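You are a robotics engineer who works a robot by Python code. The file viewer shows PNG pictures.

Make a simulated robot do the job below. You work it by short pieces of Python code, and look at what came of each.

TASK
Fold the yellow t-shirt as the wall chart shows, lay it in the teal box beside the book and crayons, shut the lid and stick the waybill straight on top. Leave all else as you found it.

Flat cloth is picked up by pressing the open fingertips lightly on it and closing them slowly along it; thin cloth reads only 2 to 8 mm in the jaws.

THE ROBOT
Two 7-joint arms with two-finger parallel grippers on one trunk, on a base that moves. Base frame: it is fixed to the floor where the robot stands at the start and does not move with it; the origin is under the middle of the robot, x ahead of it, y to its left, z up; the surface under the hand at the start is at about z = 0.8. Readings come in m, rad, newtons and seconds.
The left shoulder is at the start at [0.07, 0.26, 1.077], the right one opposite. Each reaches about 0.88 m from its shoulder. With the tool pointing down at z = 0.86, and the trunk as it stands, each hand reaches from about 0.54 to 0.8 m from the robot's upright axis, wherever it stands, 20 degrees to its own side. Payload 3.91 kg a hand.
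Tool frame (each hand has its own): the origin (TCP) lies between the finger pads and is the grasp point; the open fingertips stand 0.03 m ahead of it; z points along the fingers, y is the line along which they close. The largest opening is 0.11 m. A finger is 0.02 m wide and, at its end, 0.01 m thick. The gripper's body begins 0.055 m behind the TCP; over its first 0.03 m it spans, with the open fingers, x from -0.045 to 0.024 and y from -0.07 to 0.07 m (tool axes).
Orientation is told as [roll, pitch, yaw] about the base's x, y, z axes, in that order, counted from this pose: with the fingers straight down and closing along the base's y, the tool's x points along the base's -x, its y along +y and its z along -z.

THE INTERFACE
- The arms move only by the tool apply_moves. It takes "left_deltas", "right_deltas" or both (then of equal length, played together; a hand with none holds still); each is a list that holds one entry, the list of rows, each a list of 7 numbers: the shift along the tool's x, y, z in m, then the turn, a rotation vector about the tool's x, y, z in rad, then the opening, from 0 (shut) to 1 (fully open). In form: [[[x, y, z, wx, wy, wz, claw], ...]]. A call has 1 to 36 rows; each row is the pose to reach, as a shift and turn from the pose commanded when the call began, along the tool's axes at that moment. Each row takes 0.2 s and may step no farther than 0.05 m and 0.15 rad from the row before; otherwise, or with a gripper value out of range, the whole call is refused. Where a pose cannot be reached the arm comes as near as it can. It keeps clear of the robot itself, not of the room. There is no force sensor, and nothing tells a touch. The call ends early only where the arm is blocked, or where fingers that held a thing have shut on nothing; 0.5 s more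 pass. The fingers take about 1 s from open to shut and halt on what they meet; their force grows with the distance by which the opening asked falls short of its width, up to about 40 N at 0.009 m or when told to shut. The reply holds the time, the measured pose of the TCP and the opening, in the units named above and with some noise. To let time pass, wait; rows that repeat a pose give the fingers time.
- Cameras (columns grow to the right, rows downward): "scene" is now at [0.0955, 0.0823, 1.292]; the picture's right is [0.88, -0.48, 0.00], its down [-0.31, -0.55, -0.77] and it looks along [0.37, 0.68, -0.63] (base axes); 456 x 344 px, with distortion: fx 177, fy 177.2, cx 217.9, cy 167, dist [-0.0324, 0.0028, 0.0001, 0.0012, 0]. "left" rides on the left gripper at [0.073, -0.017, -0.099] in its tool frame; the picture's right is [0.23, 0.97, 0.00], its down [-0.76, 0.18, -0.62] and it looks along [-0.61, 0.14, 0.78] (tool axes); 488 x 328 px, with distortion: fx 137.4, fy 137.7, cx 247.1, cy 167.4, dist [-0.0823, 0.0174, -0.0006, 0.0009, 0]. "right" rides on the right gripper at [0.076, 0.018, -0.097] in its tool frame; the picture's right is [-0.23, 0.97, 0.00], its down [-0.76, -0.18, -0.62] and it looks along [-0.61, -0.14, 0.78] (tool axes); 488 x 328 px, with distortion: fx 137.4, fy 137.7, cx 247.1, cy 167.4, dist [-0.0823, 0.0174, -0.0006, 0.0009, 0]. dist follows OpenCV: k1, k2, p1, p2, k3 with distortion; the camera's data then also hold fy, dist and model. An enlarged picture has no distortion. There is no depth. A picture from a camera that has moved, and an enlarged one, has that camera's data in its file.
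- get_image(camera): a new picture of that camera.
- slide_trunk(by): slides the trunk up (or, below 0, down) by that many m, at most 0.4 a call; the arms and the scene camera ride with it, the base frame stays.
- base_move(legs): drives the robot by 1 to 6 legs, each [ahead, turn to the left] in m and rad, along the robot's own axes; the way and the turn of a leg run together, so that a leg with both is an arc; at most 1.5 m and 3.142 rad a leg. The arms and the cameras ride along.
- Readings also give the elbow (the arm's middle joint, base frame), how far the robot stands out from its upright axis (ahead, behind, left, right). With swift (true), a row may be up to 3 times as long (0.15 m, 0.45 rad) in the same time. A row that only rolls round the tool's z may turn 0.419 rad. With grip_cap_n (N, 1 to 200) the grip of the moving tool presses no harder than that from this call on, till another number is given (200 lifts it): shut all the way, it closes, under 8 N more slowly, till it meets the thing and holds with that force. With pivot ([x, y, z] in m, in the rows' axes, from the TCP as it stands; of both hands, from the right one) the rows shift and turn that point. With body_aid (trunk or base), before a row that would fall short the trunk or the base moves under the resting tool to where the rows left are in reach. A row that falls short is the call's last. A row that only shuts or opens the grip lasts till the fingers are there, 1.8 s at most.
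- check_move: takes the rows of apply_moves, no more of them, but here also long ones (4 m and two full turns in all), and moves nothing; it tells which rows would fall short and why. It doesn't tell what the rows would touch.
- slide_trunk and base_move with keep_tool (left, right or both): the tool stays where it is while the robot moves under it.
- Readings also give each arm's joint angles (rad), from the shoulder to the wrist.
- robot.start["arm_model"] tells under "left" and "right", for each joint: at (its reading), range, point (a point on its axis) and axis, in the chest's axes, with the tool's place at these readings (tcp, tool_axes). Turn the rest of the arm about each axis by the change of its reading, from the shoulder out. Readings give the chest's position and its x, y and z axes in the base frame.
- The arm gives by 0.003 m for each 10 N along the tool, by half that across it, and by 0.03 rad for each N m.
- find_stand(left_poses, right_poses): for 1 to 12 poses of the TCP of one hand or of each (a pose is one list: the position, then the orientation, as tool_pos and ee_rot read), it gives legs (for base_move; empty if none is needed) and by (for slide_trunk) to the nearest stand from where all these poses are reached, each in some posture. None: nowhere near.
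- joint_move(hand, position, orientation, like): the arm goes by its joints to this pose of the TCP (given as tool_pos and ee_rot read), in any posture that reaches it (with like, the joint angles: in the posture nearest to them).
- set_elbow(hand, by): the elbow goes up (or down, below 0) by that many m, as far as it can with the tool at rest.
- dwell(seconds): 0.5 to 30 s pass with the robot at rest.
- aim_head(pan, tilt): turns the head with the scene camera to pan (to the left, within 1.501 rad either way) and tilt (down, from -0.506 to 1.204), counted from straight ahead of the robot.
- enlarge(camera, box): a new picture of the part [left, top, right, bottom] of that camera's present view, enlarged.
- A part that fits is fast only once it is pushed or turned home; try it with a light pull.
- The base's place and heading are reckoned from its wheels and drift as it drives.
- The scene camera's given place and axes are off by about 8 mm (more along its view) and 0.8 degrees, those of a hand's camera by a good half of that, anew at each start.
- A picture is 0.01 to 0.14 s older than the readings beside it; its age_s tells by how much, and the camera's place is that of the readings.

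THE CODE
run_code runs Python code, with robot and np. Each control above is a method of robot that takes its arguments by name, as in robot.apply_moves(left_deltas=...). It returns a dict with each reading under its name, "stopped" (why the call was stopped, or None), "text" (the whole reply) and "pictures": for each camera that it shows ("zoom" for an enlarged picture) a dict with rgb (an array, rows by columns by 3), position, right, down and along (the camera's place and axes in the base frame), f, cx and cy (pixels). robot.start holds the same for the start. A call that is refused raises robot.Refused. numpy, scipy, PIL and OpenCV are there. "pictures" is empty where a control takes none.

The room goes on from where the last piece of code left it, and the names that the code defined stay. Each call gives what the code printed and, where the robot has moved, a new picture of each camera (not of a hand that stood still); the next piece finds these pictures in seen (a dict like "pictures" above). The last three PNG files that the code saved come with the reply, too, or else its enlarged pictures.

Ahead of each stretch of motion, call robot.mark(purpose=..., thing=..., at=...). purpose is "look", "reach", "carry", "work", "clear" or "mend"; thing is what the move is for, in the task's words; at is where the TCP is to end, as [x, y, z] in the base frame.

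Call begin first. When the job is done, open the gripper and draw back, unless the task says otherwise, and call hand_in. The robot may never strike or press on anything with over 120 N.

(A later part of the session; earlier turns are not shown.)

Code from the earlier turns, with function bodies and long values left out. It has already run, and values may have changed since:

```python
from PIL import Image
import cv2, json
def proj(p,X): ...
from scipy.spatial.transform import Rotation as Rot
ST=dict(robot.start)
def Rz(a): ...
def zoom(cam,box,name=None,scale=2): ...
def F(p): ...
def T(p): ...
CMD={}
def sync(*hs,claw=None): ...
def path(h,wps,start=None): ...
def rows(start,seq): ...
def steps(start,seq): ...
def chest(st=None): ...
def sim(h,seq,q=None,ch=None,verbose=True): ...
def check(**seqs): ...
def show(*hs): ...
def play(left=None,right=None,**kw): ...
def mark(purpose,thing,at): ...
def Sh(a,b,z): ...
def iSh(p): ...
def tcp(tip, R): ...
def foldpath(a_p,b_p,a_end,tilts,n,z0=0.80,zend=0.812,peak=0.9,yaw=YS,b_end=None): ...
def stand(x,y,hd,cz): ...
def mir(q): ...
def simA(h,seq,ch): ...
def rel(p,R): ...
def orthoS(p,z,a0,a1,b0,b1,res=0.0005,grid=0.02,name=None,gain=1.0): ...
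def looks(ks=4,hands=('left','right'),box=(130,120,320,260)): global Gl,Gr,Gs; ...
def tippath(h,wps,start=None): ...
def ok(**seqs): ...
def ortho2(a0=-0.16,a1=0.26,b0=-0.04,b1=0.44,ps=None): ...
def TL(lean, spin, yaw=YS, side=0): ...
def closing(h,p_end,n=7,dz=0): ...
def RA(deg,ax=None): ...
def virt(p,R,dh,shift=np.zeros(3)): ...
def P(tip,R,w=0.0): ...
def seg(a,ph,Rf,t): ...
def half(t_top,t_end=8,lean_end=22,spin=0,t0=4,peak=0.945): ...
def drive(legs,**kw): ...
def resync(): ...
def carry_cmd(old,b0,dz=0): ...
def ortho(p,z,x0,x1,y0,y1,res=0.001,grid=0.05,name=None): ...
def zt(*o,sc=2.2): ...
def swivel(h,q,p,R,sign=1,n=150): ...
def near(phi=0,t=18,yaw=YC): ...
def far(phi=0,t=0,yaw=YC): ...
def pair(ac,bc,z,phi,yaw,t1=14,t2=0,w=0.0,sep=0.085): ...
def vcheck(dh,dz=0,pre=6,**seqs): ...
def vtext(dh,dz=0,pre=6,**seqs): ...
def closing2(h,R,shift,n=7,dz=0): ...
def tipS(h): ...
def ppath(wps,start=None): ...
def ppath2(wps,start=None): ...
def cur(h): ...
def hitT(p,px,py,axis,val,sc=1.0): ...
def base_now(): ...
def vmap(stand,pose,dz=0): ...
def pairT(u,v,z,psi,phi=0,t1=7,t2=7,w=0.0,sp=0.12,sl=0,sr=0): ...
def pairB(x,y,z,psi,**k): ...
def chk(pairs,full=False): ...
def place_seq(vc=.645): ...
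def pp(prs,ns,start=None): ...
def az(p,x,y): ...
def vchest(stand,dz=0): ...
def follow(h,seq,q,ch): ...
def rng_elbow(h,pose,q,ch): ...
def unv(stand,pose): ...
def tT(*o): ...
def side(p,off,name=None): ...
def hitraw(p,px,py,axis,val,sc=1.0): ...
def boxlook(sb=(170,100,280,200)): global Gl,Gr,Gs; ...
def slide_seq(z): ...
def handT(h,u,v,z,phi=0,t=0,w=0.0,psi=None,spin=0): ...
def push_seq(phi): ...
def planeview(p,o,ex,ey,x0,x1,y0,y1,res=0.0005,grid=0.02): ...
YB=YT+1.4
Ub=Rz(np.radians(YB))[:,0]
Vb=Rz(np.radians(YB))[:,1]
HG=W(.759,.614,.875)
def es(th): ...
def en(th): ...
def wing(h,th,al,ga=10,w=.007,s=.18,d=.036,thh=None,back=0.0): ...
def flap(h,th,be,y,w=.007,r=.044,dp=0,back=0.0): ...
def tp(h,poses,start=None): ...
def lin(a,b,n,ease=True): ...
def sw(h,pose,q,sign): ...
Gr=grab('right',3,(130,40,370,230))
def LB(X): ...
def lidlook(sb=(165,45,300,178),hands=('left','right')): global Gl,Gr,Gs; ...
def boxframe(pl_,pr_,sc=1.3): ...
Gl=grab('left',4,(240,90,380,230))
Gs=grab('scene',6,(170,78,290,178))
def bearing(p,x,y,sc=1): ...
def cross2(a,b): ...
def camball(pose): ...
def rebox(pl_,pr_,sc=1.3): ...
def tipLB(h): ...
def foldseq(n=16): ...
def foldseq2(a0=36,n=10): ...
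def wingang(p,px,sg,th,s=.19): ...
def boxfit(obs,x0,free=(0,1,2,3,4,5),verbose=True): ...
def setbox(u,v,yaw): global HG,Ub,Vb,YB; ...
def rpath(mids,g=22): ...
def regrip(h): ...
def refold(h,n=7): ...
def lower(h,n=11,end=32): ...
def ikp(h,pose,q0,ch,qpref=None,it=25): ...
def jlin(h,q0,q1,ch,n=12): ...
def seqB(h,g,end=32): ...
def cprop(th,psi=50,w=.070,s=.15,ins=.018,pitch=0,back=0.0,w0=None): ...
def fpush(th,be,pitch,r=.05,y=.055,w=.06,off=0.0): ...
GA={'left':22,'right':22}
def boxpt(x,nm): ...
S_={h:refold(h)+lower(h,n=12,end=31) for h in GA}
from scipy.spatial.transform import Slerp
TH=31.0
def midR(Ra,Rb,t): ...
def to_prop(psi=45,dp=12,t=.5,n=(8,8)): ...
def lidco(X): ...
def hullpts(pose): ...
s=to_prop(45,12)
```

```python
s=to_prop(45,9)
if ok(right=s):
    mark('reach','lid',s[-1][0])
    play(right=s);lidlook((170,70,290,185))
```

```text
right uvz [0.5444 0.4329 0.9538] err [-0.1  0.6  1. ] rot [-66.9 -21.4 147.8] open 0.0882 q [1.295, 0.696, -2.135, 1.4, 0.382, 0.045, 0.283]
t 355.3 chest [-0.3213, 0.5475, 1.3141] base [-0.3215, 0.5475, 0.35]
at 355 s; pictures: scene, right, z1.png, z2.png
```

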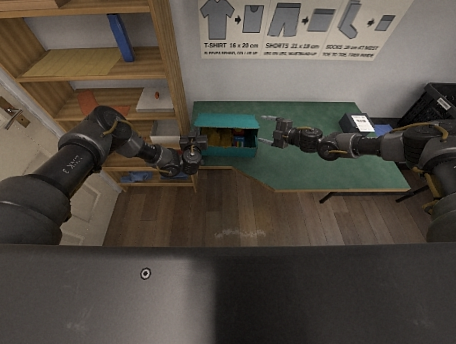

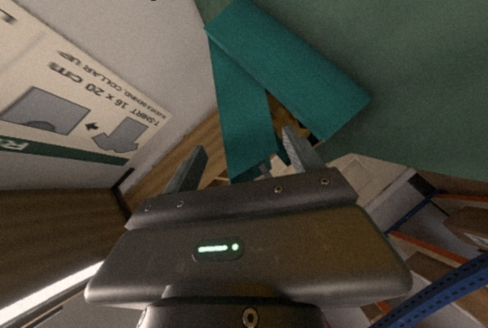

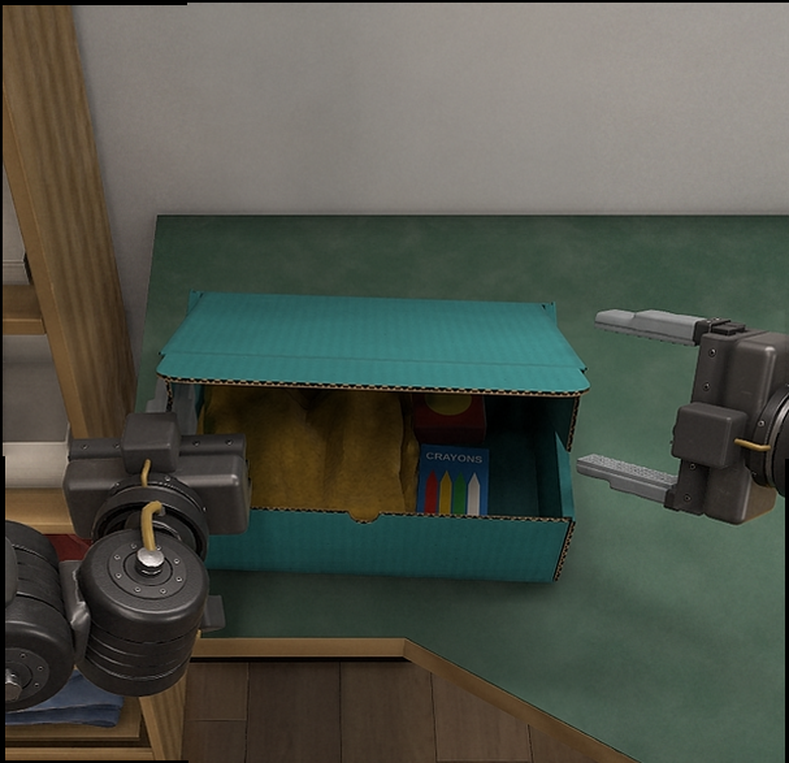

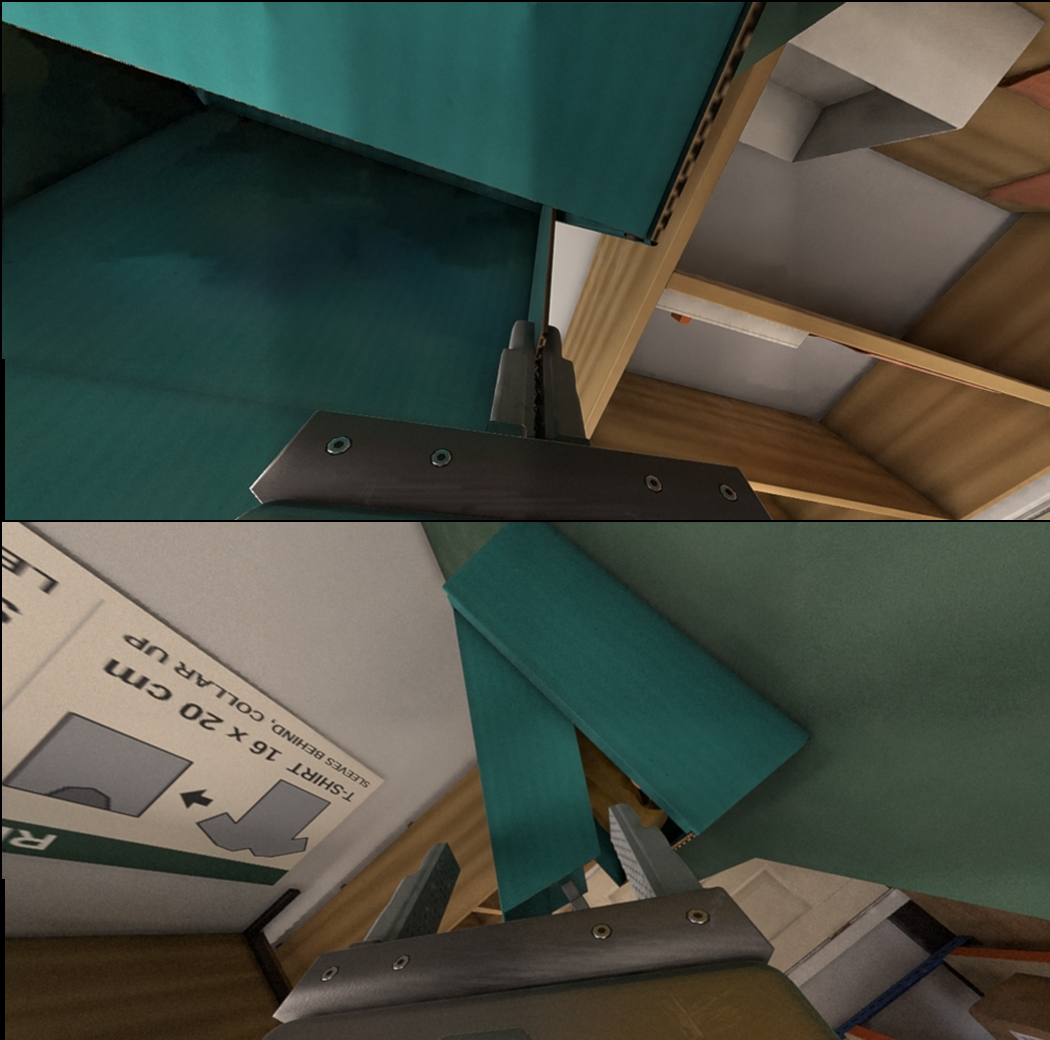

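```python
obs=[(Gs,'frontR',573,520,1.3),(Gs,'notchL',365,522,1.3),(Gs,'lidL',160,354,1.3),(Gs,'lidR',585,370,1.3),(Gs,'cornR',570,449,1.3),(Gs,'hingeL',201,293,1.3),(Gs,'hingeR',543,303,1.3),
     (Gr,'cornR',598,855-520,1),(Gr,'frontR',696,834-520,1),(Gr,'hingeR',455,603-520,1),(Gr,'rootR',503,916-520,1),(Gl,'frontL',654,243,1)]
XB=boxfit(obs,[.741,.604,-1.3,31,94,90,0],free=(0,1,2,3))
print(tipLB('left'),tipLB('right'))
```

```text
fit [ 0.7358  0.5996 -1.4271 30.748  94.     90.      0.    ] res mm [ 0.3 -0.7 -0.  -0.5 -0.3 -2.1  0.9 -3.7 -1.6 -1.8  0.9 -1.  -1.1 -1.4
  2.5 -1.   5.6  1.5  0.1  1.9  1.2 -3.6 -0.2 -3. ]
(array([-0.1702,  0.134 ,  0.0604]), np.float64(19.5), np.float64(0.1806)) (array([-0.1748, -0.1554,  0.0689]), np.float64(21.5), np.float64(0.1879))
at 355 s; pictures: none, as the robot has not moved
```

```python
setbox(.739,.602,-1.5)
def cp(th,w=.071,pitch=0,**k): return cprop(th,45,w,s=.152,ins=.022,pitch=pitch,w0=.068,**k)
s=tippath('right',[cp(TH,.083,back=.022)+(3,),cp(TH,.078)+(3,),cp(TH,.071)+(2,)])
if ok(right=s):
    mark('reach','lid',s[-1][0])
    play(right=s);lidlook((170,70,290,185),('right',))
    z=zoom('right',(170,60,330,220),'z3.png',2)
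```

```text
right uvz [0.5704 0.4699 0.936 ] err [-0.6  0.8  0.4] rot [-67.2 -21.6 147.5] open 0.0706 q [1.239, 0.572, -2.086, 1.248, 0.367, 0.054, 0.316]
t 357.4 chest [-0.3211, 0.5474, 1.3141] base [-0.3215, 0.5475, 0.35]
at 357 s; pictures: scene, right, z1.png, z2.png, z3.png
```

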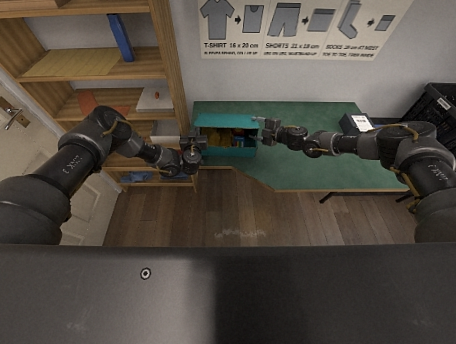

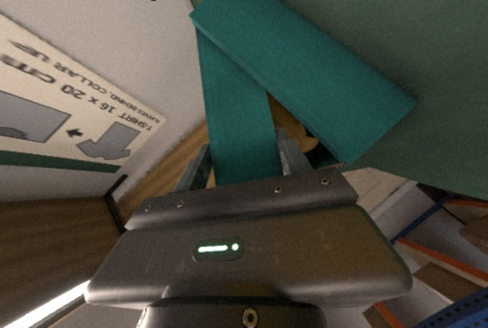

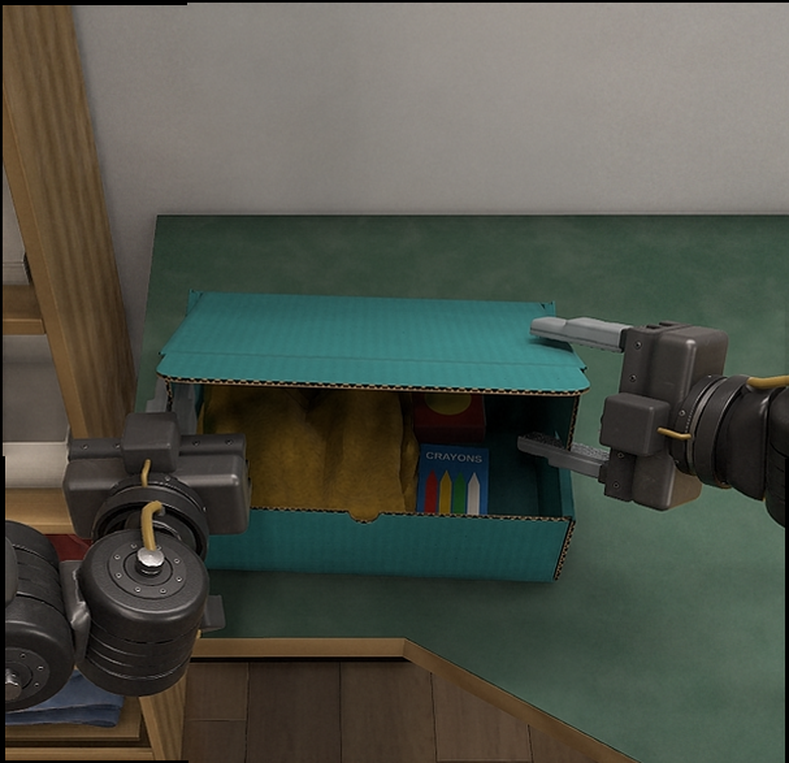

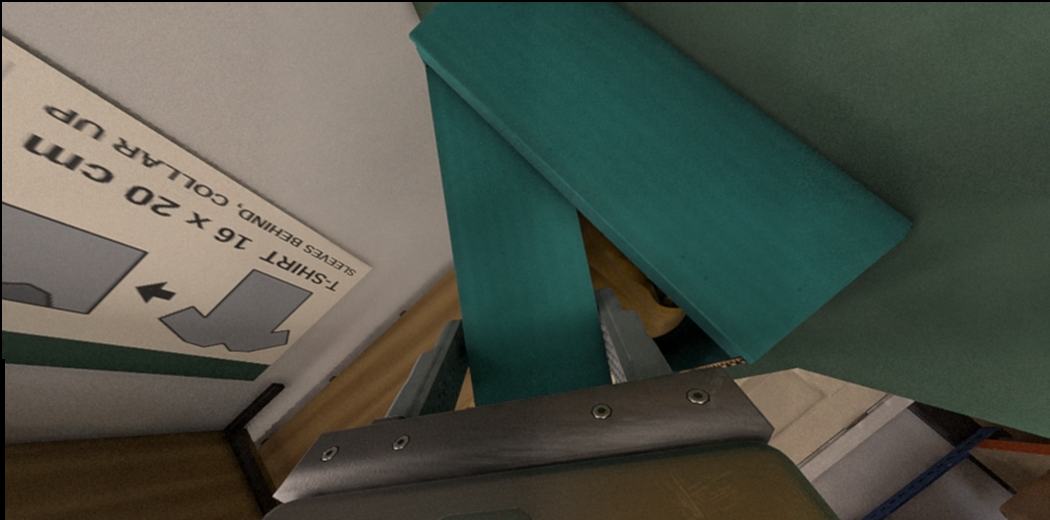

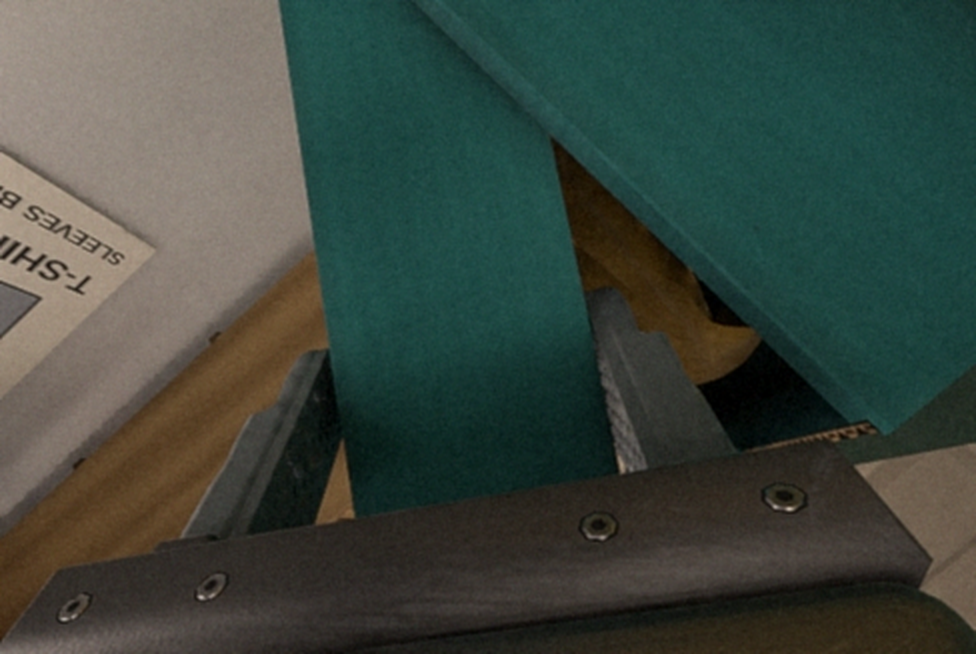

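```python
def LP(s,y,d): return HG+s*es(TH)+y*Vb+d*en(TH)
R_p=lambda p:fpush(TH,0,p)[1]
a0=CMD['left'];tip0=a0[0]+.03*a0[1][:,2]
La=tippath('left',[(None,None,.012,2),(tip0-.036*a0[1][:,2],a0[1],.013,3),(LP(.228,.172,.028),R_p(24),.012,4),(LP(.25,.16,-.03),R_p(44),.02,4),fpush(TH,0,58,off=.018,y=.07,w=.05)+(5,)])
for i,ps in enumerate(La):
    f,b_=hullpts(ps);F_=np.array([lidco(x) for x in f]);B_=np.array([lidco(x) for x in b_]);A_=np.vstack([F_,B_])
    dist=np.sqrt(np.maximum(A_[:,0]-.287,0)**2+np.maximum(A_[:,1]-.135,0)**2+A_[:,2]**2).min()
    print(i,'to flap',dist.round(3),'fingers y',F_[:,1].min().round(3),'d',F_[:,2].min().round(3),F_[:,2].max().round(3),'body s',B_[:,0].min().round(3),'z',np.vstack([f,b_])[:,2].min().round(3))
def pushseq(n=14,b1=108):
    out=[]
    for be, in lin((0,),(b1,),n): out.append(fpush(TH,be,58-24*be/b1,y=.06,w=.06))
    return tp('left',[fpush(TH,0,58,off=.006,y=.063,w=.057)]+out)
Lb=pushseq();print(steps(CMD['left'],La+Lb),ok(left=La+Lb))
```

```text
0 to flap 0.02 fingers y 0.111 d 0.025 0.076 body s 0.245 z 0.841
1 to flap 0.02 fingers y 0.108 d 0.025 0.076 body s 0.245 z 0.841
2 to flap 0.024 fingers y 0.107 d 0.028 0.08 body s 0.253 z 0.842
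3 to flap 0.032 fingers y 0.107 d 0.035 0.086 body s 0.268 z 0.844
4 to flap 0.038 fingers y 0.106 d 0.038 0.089 body s 0.278 z 0.847
5 to flap 0.036 fingers y 0.113 d 0.036 0.085 body s 0.284 z 0.855
6 to flap 0.032 fingers y 0.127 d 0.031 0.075 body s 0.292 z 0.872
7 to flap 0.029 fingers y 0.141 d 0.026 0.062 body s 0.301 z 0.893
8 to flap 0.027 fingers y 0.147 d 0.018 0.048 body s 0.309 z 0.915
9 to flap 0.015 fingers y 0.145 d 0.005 0.028 body s 0.318 z 0.942
10 to flap 0.012 fingers y 0.142 d -0.018 0.006 body s 0.323 z 0.977
11 to flap 0.016 fingers y 0.137 d -0.043 -0.011 body s 0.324 z 1.01
12 to flap 0.021 fingers y 0.131 d -0.058 -0.02 body s 0.323 z 1.02
13 to flap 0.022 fingers y 0.12 d -0.064 -0.022 body s 0.321 z 1.024
14 to flap 0.023 fingers y 0.102 d -0.069 -0.023 body s 0.32 z 1.026
15 to flap 0.023 fingers y 0.08 d -0.072 -0.023 body s 0.321 z 1.028
16 to flap 0.021 fingers y 0.054 d -0.073 -0.021 body s 0.323 z 1.03
17 to flap 0.018 fingers y 0.026 d -0.072 -0.018 body s 0.326 z 1.03
(np.float64(0.02613095716887296), 0.09553386282338258) True
at 357 s; pictures: scene
```

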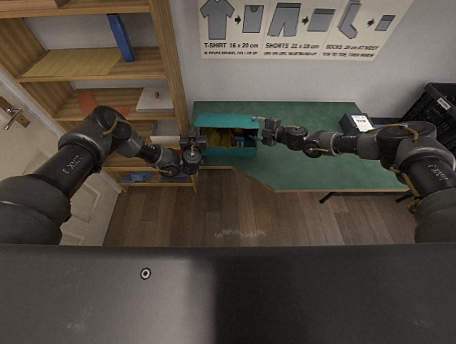

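```python
mark('reach','lid',La[-1][0])
if play(left=La):
    mark('work','lid',Lb[-1][0])
    play(left=Lb)
lidlook((170,70,290,185))
```

```text
left uvz [0.5063 0.6784 1.0618] err [-0.3  0.3  0.6] rot [ -0.1 -32.2  17.2] open 0.0506 q [0.691, -0.141, -0.436, 1.623, -0.22, -1.794, 0.627]
t 363.4 chest [-0.3212, 0.5483, 1.3134] base [-0.3215, 0.5475, 0.35]
left uvz [0.5093 0.6671 0.9581] err [-1.4 -0.9  2.2] rot [ -1.  -56.1  18. ] open 0.0596 q [0.873, 0.251, -1.389, 1.58, 0.169, -1.264, 1.213]
t 366.8 chest [-0.3216, 0.5471, 1.3134] base [-0.3215, 0.5475, 0.35]
at 367 s; pictures: scene, left, z1.png, z2.png
```

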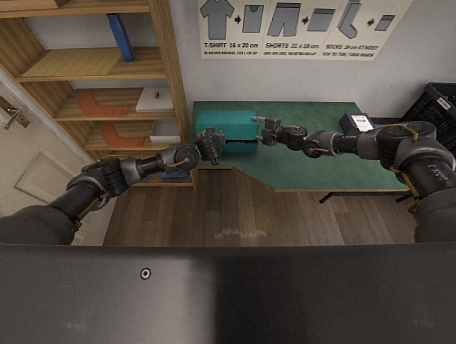

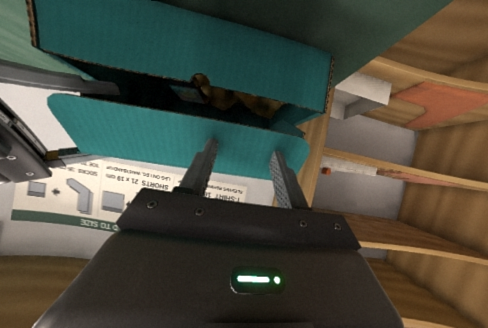

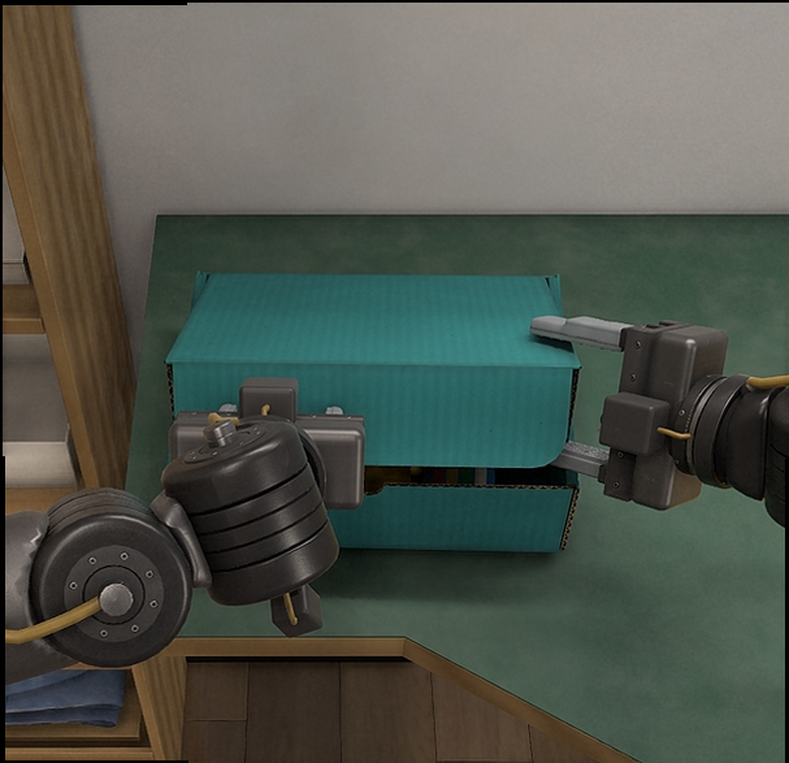

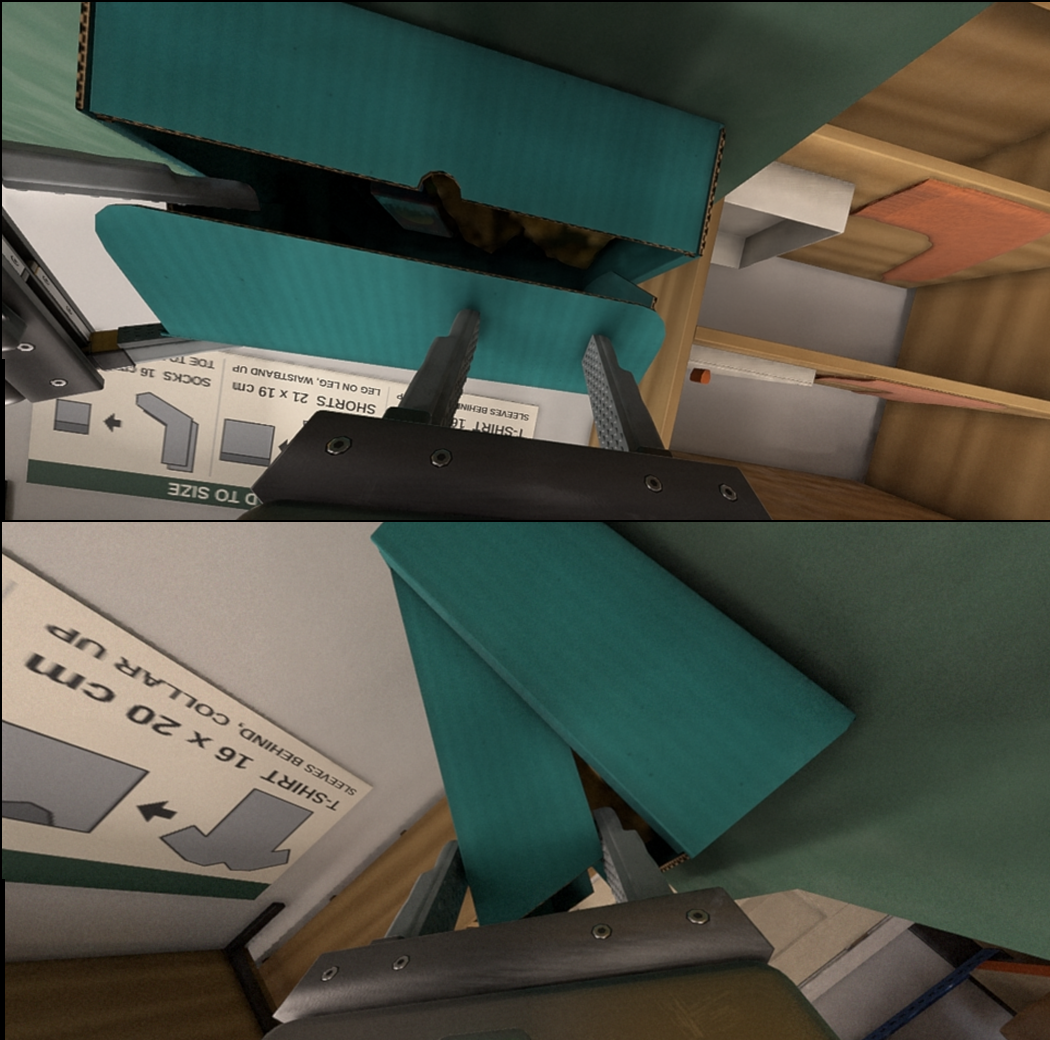

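```python
obs=[(Gs,'frontR',578,488,1.3),(Gs,'notchL',373,493,1.3),(Gs,'lidL',166,362,1.3),(Gs,'lidR',580,369,1.3),(Gs,'hingeL',209,275,1.3),(Gs,'hingeR',546,278,1.3),(Gs,'flapR',535,467,1.3),
     (Gr,'cornR',598,862-520,1),(Gr,'frontR',692,857-520,1),(Gr,'hingeR',390,567-520,1),(Gr,'rootR',482,925-520,1),
     (Gl,'frontL',703,257,1),(Gl,'frontR',82,108,1),(Gl,'notchL',437,173,1),(Gl,'flapR',125,205,1),(Gl,'cornL',655,298,1)]
XB=boxfit(obs,[.765,.6,0,27,90,90,80],free=(0,1,2,3,6))
setbox(*XB[:3]);TH=XB[3]
for h in CMD:
    p,R,c=CMD[h];print(h,[lidco(p+.03*R[:,2]+sg*c*.055*R[:,1]).round(4) for sg in(-1,1)])
```

```text
fit [ 0.7597  0.5993 -0.9712 26.2011 90.     90.     73.5528] res mm [-2.2  1.  -2.4  0.6 -0.  -4.7  1.  -3.8 -2.1 -1.5 -3.8  0.4  0.4 -3.2
  4.8 -9.   8.9 -6.5  7.8 -5.3  2.4  0.4  0.1 -3.5  4.  -8.4  3.2 -6.2
  0.1  0.7 -2.7  1.9]
left [array([0.2316, 0.0343, 0.0403]), array([0.2311, 0.0943, 0.04  ])]
right [array([ 0.1707, -0.1124, -0.0076]), array([ 0.1766, -0.1121,  0.0632])]
at 367 s; pictures: none, as the robot has not moved
```

```python
import inspect
print(HG,Ub,Vb,YB,TH,LB)
lidlook((170,70,290,185),('left','right'))
```

```text
[0.5289 0.8103 0.873 ] [0.953  0.3028 0.    ] [-0.3028  0.953   0.    ] 17.628754586256708 26.201116300127794 <function LB at 0x7f2b799e25c0>
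at 367 s; pictures: z1.png, z2.png
```

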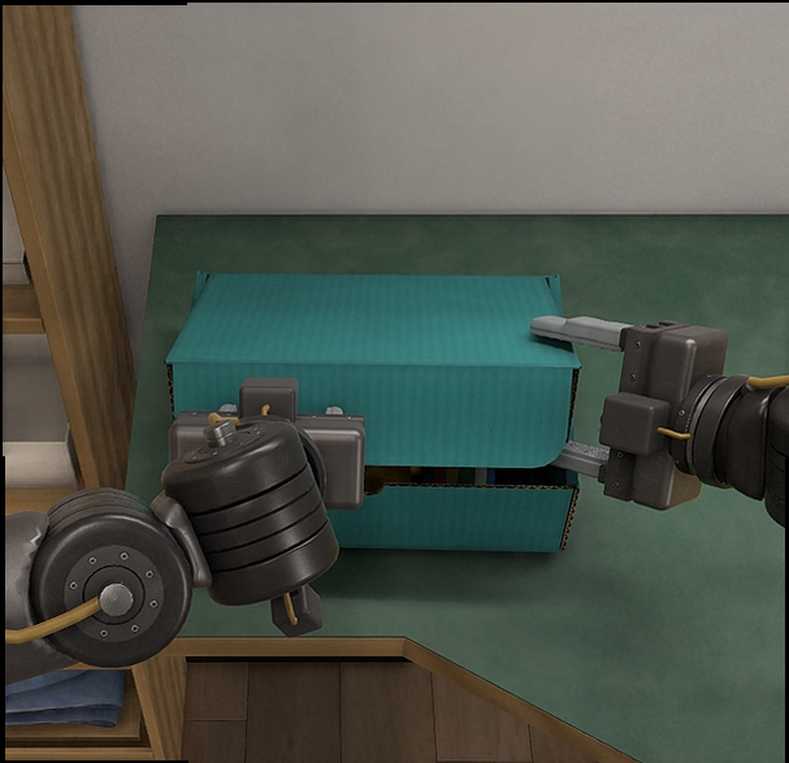

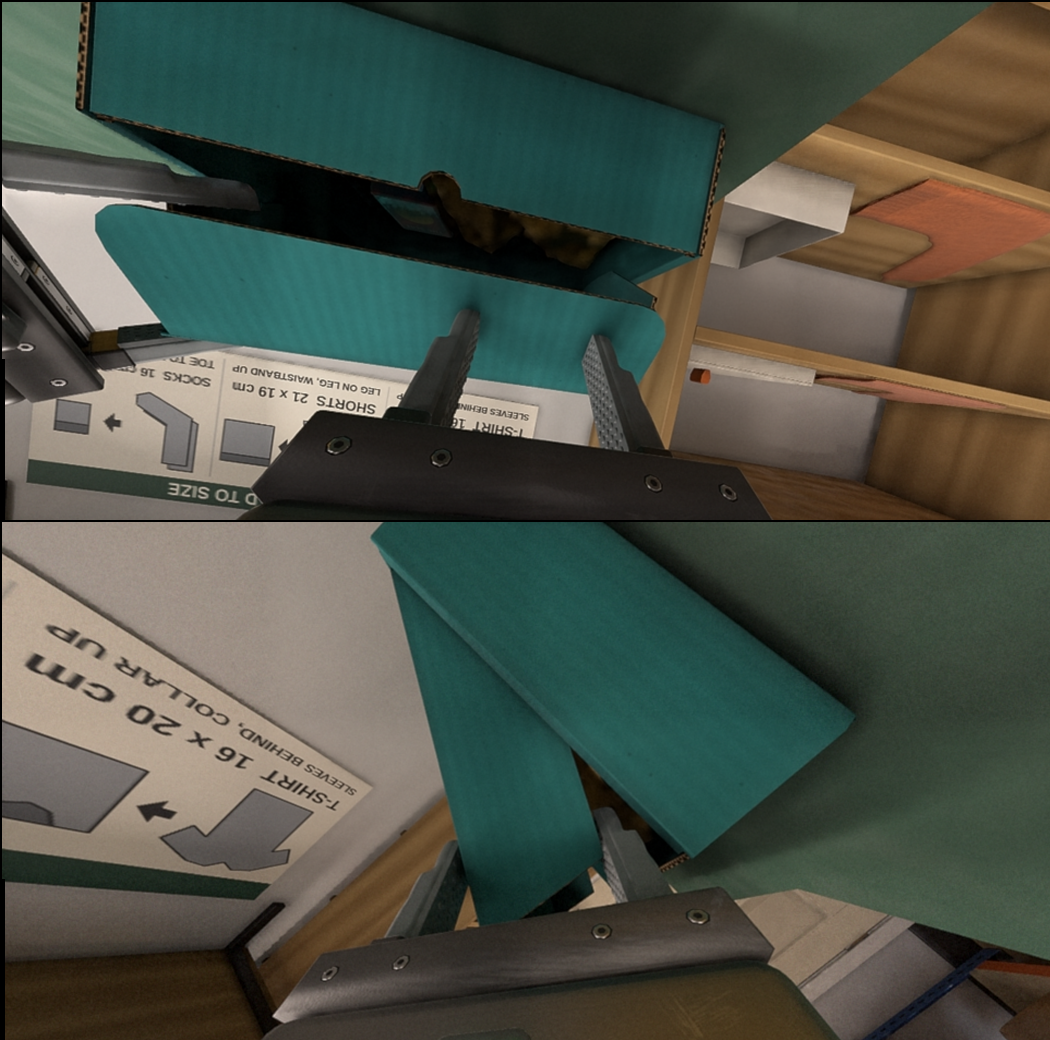

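```python
sync();show()
print(lidco(CMD['left'][0]+.03*CMD['left'][1][:,2]), CMD['left'][2]*.11)
def fp2(th,be,pitch,r=.048,y=-.03,w=.0,off=0.0,yaw=0):
    tip,R,w=fpush(th,be,pitch,r=r,y=y,w=w,off=off)
    return (tip,Rz(np.radians(yaw))@R,w)
for y,yaw,pitch,w in((-.015,0,30,.06),(-.015,0,20,.06),(-.04,-12,28,.0),(-.04,-20,28,.0),(-.05,-20,28,0)):
    L=tippath('left',[fp2(27,42,34,y=.035,w=w,off=.006,yaw=yaw*.3)+(4,),fp2(29,42,32,y=y,w=w,yaw=yaw,off=.003)+(4,),fp2(29,80,pitch,y=y,w=w,yaw=yaw)+(4,),fp2(29,122,pitch,y=y,w=w,yaw=yaw)+(5,),fp2(29,106,pitch,y=y,w=w,yaw=yaw)+(3,),fp2(17,106,pitch,y=y,w=w,yaw=yaw)+(5,)])
    print(y,yaw,pitch,ok(left=L),steps(CMD['left'],L))
    fo=follow('left',L,np.array(ST['left_joints'] if 'left_joints' in ST else ST[[k for k in ST if 'left' in k and 'joint' in k][0]]),chest())
    print([ (f[0],f[1].round(2),f[2].round(2)) for f in (fo[7],fo[16],fo[-1])])
print(list(ST.keys()))
```

```text
left uvz [0.5093 0.6671 0.9581] err [0. 0. 0.] rot [ -1.  -56.1  18. ] open 0.0596 q [0.873, 0.251, -1.389, 1.58, 0.169, -1.264, 1.213]
right uvz [0.5703 0.4698 0.9358] err [0. 0. 0.] rot [-67.3 -21.5 147.5] open 0.0711 q [1.239, 0.572, -2.086, 1.246, 0.37, 0.054, 0.316]
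t 366.8 chest [-0.3216, 0.5471, 1.3134] base [-0.3215, 0.5475, 0.35]
[0.2335 0.0632 0.0387] 0.06
-0.015 0 30 True (np.float64(0.016699139486490634), 0.011453723216495688)
[(True, array([ 0.97,  0.08, -1.5 ,  1.54,  0.22, -1.42,  1.26]), array([0.25, 0.89, 1.1 ])), (True, array([ 0.96,  0.02, -1.55,  1.26,  0.23, -1.19,  1.32]), array([0.25, 0.87, 1.1 ])), (True, array([ 0.93,  0.01, -1.67,  1.22,  0.31, -1.16,  1.36]), array([0.24, 0.86, 1.08]))]
-0.015 0 20 True (np.float64(0.016708913583579614), 0.07105983392714947)
[(True, array([ 0.97,  0.08, -1.5 ,  1.54,  0.22, -1.42,  1.26]), array([0.25, 0.89, 1.1 ])), (True, array([ 1.07, -0.01, -1.91,  1.21,  0.42, -1.2 ,  1.5 ]), array([0.26, 0.86, 1.12])), (True, array([ 1.02, -0.04, -2.01,  1.14,  0.49, -1.19,  1.54]), array([0.25, 0.85, 1.11]))]
-0.04 -12 28 True (np.float64(0.023957912732539884), 0.04963275117388291)
[(True, array([ 0.9 ,  0.11, -1.37,  1.56,  0.09, -1.23,  1.15]), array([0.24, 0.9 , 1.08])), (True, array([ 0.94,  0.06, -1.52,  1.28,  0.21, -0.98,  1.21]), array([0.24, 0.88, 1.09])), (True, array([ 0.9 ,  0.05, -1.63,  1.24,  0.32, -0.95,  1.21]), array([0.23, 0.88, 1.08]))]
-0.04 -20 28 True (np.float64(0.02318143369177996), 0.08185976182690995)
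[(True, array([ 0.84,  0.15, -1.24,  1.59, -0.06, -1.1 ,  1.08]), array([0.22, 0.92, 1.07])), (True, array([ 0.88,  0.11, -1.39,  1.32,  0.12, -0.84,  1.07]), array([0.23, 0.9 , 1.08])), (True, array([ 0.83,  0.1 , -1.48,  1.28,  0.24, -0.79,  1.05]), array([0.22, 0.9 , 1.06]))]
-0.05 -20 28 True (np.float64(0.026585683947579385), 0.08185976182690995)
[(True, array([ 0.85,  0.13, -1.26,  1.57, -0.05, -1.1 ,  1.08]), array([0.22, 0.91, 1.07])), (True, array([ 0.89,  0.08, -1.4 ,  1.29,  0.12, -0.84,  1.08]), array([0.23, 0.89, 1.08])), (True, array([ 0.84,  0.08, -1.49,  1.25,  0.24, -0.8 ,  1.07]), array([0.22, 0.89, 1.06]))]
['stopped', 'text', 'time_s', 'left_tool_pos', 'left_ee_rot', 'left_opening', 'left_joint angles', 'left_elbow', 'right_tool_pos', 'right_ee_rot', 'right_opening', 'right_joint angles', 'right_elbow', 'trunk travel left (down, up)', 'robot x, y, heading', 'stands out', 'chest position', 'chest axes', 'head pan, tilt', 'pictures', 'arm_model', "left joints allow a turn about the tool's z of", "right joints allow a turn about the tool's z of", 'stopped in row 10 (left hand)', 'stopped in row 7 (right hand)', 'stopped in row 8 (right hand)']
at 367 s; pictures: scene
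```

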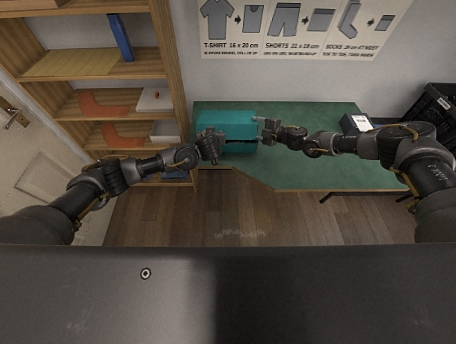

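```python
L=tippath('left',[fp2(27,44,34,y=.045,w=.06,off=.003)+(4,),fp2(29,36,32,y=.005,w=.06,off=.004)+(3,),fp2(29,38,30,y=-.02,w=.06,off=.002)+(3,)])
Rr=[CMD['right']]*2+tippath('right',[cp(29)+(7,)])
print(ok(left=L,right=Rr))
mark('work','teal box lid',L[-1][0])
play(left=L,right=Rr)
lidlook((170,70,290,185))
```

```text
True
left uvz [0.4934 0.5837 0.9953] err [ 2.2 -0.1 -2.3] rot [  1.1 -59.8  16.9] open 0.0594 q [1.005, 0.066, -1.574, 1.518, 0.276, -1.422, 1.274]
right uvz [0.5915 0.4645 0.9297] err [ 0.7 -0.4 -0.2] rot [-68.2 -20.2 148.9] open 0.0706 q [1.211, 0.529, -2.066, 1.105, 0.379, 0.152, 0.319]
t 369.3 chest [-0.3207, 0.5471, 1.3134] base [-0.3215, 0.5475, 0.35]
at 369 s; pictures: scene, right, left, z1.png, z2.png
```

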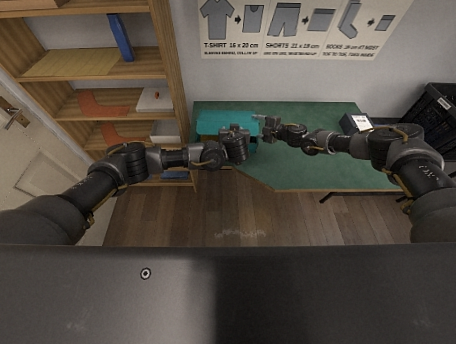

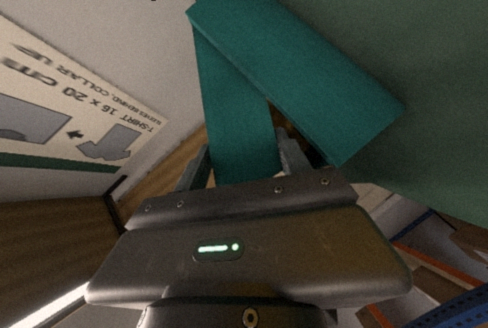

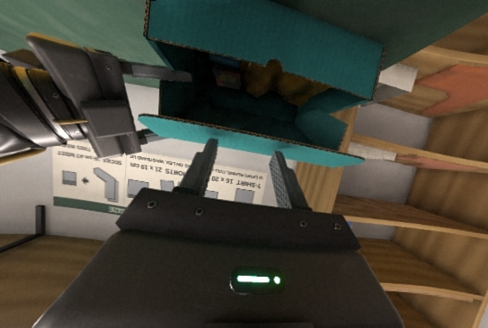

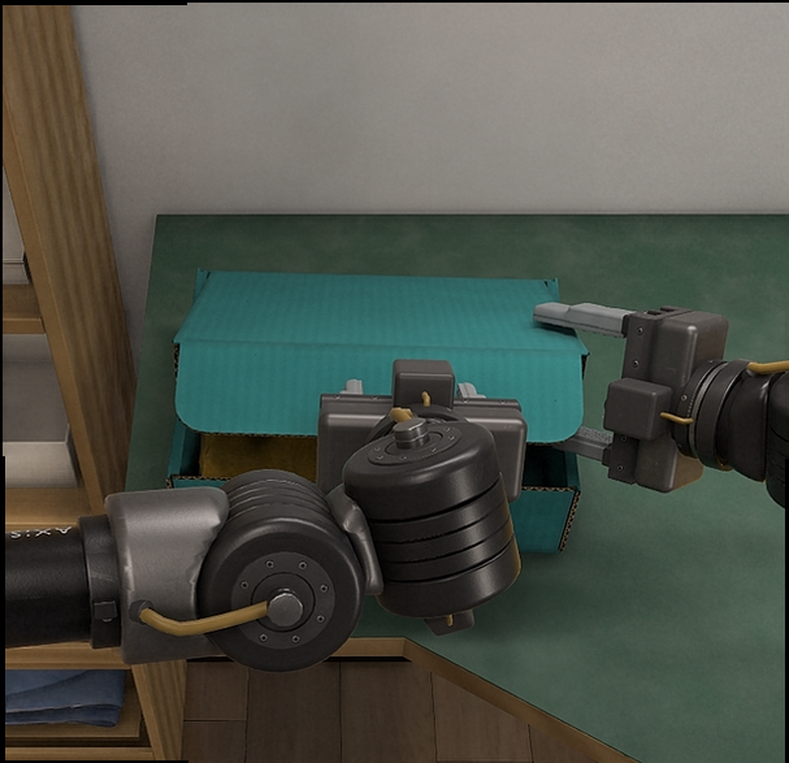

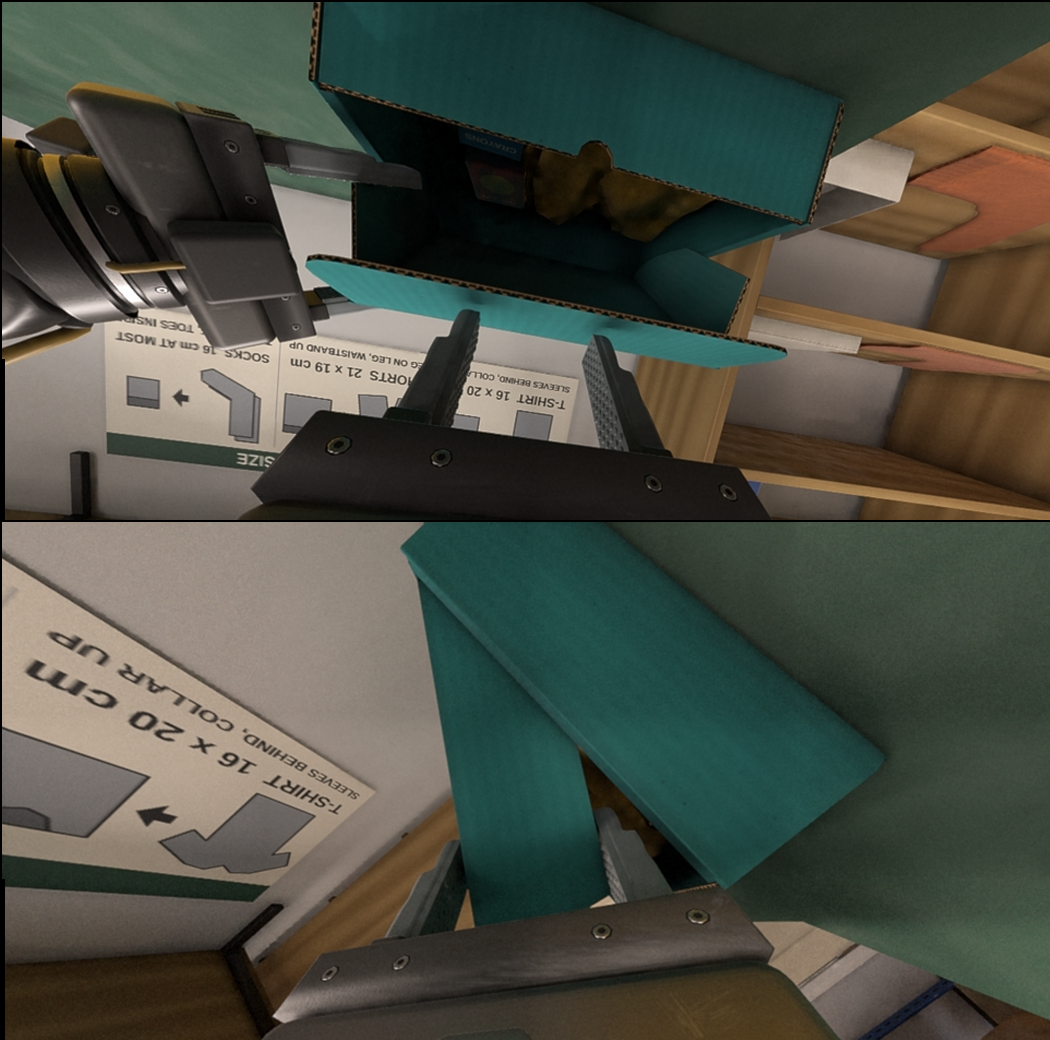

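```python
print(XB)
def overlay(p,x,name,sc=1.0,crop=None):
    im=cv2.resize(p['rgb'],None,fx=sc,fy=sc,interpolation=cv2.INTER_CUBIC).copy();q=F(p)
    for nm in ['lid','root','corn','kink','hinge','front','flap']:
        for s in 'LR':
            try: X=boxpt(x,nm+s)
            except Exception as e: continue
            a=(proj(q,X[None])[0]+.5)*sc-.5
            if np.all(np.abs(a)<5000):
                cv2.circle(im,tuple(int(round(k)) for k in a),3,(255,0,0),1);cv2.putText(im,nm+s,(int(a[0])+4,int(a[1])-4),0,.4,(255,255,0),1)
    if crop: im=im[crop[1]:crop[3],crop[0]:crop[2]]
    Image.fromarray(im).save(name)
x=np.array(XB,float);x[3]=30;x[6]=48
overlay(Gs,x,'z1.png',1.3);overlay(Gl,x,'z2.png',1,(0,0,1050,520));overlay(Gr,x,'z3.png',1,(0,0,1050,520))
```

```text
[ 0.7597  0.5993 -0.9712 26.2011 90.     90.     73.5528]
at 369 s; pictures: z1.png, z2.png, z3.png
```

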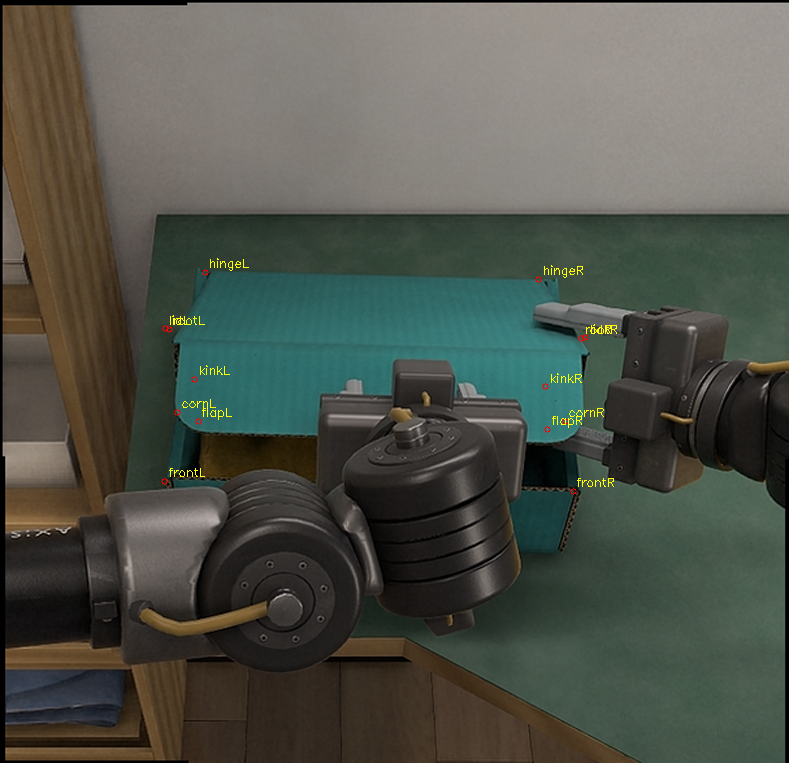

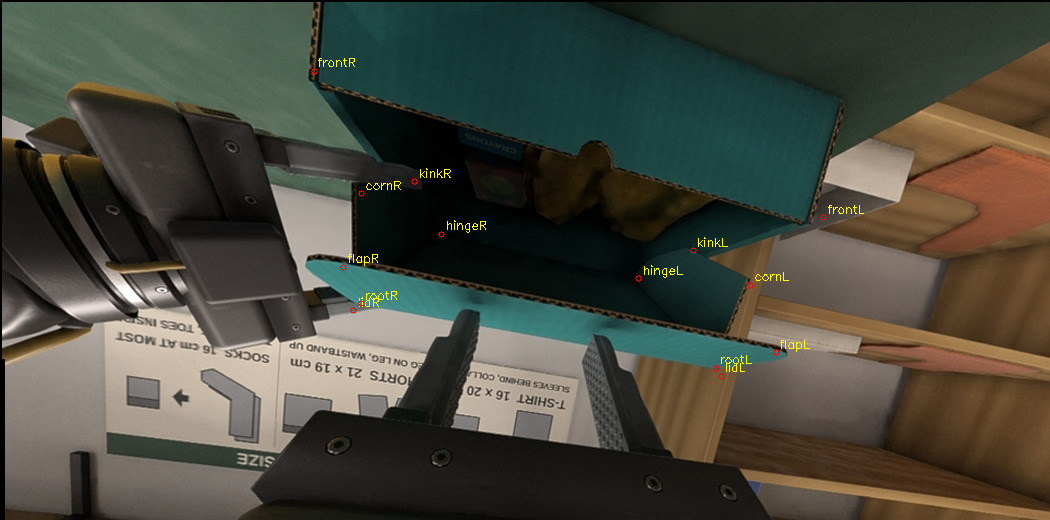

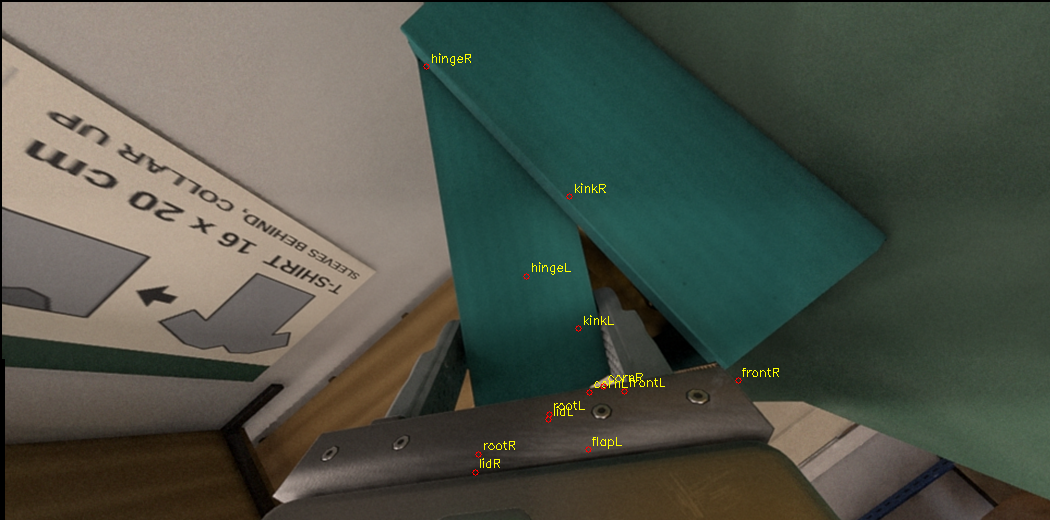

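```python
obs=[(Gs,'lidL',173,341,1.3),(Gs,'lidR',590,353,1.3),(Gs,'frontL',166,476,1.3),(Gs,'frontR',580,487,1.3),(Gs,'hingeL',207,271,1.3),(Gs,'hingeR',546,279,1.3),
(Gs,'flapL',205,432,1.3),(Gs,'flapR',552,442,1.3),
(Gl,'frontR',312,81,1),(Gl,'frontL',814,223,1),(Gl,'notchL',596,141,1),(Gl,'cornL',748,279,1),(Gl,'cornR',353,183,1),(Gr,'frontR',727,369,1),(Gr,'hingeR',417,58,1)]
x=boxfit(obs,[.764,.599,-1,28,90,90,48],free=(0,1,2,3,4,5,6))
x2=boxfit(obs[8:],x,free=(0,1,2,3))
x3=boxfit(obs[:8],x,free=(0,1,2,3,6))
```

```text
fit [ 0.7642  0.5966 -0.763  27.9257 87.4596 86.7156 52.0451] res mm [-0.9 -1.9 -0.8 -3.5  1.6  0.2 -1.3 -0.7  0.5 -1.1 -2.4 -2.1  0.2  0.2
 -1.2 -0.9  0.7 -1.5 -1.5 -2.8  1.5 -1.4  0.7 -2.4  0.2 -1.   2.1  0.1
  0.9 -1.3]
fit [ 0.7647  0.5974 -0.5471 28.3021 87.4596 86.7156 52.0451] res mm [ 1.3 -0.6 -1.5 -2.8  1.3 -1.1  0.2 -1.   0.8  1.   1.3 -0.7  0.8 -0.9]
fit [ 0.7618  0.5946 -1.1662 27.2134 87.4596 86.7156 43.1163] res mm [-0.5  0.3 -0.4 -0.4  1.7  0.8 -0.9  0.9  1.7 -0.5 -1.1 -0.7 -0.3  0.2
 -0.1 -0.2]
at 369 s; pictures: none, as the robot has not moved
```

```python
setbox(.7645,.597,-.65);TH=28.2;XB=np.array([.7645,.597,-.65,28.2,87,87,50])
p,R,c=CMD['right']
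mark('work','teal box lid',p)
play(right=[(p,R,.061/.11)],grip_cap_n=6)
L=tippath('left',[fp2(28.4,52,30,y=-.02,w=.06)+(2,),fp2(28.4,85,30,y=-.02,w=.06)+(4,),fp2(28.4,104,28,y=-.02,w=.06)+(3,)])
print(ok(left=L),ST['right_opening'])
mark('work','teal box lid flap',L[-1][0])
play(left=L)
lidlook((170,70,290,185))
```

```text
right uvz [0.5918 0.4655 0.9308] err [0.9 0.6 0.9] rot [-68.7 -20.1 149.1] open 0.0651 q [1.208, 0.529, -2.063, 1.101, 0.386, 0.152, 0.314]
t 370.5 chest [-0.3212, 0.5476, 1.3134] base [-0.3215, 0.5475, 0.35]
True 0.0651
left uvz [0.5274 0.5793 0.9445] err [-0.6 -0.4 -2.1] rot [  0.5 -61.9  17. ] open 0.0594 q [0.972, 0.007, -1.632, 1.262, 0.314, -1.208, 1.309]
t 372.7 chest [-0.3211, 0.5475, 1.3134] base [-0.3215, 0.5475, 0.35]
at 373 s; pictures: scene, right, left, z1.png, z2.png
```

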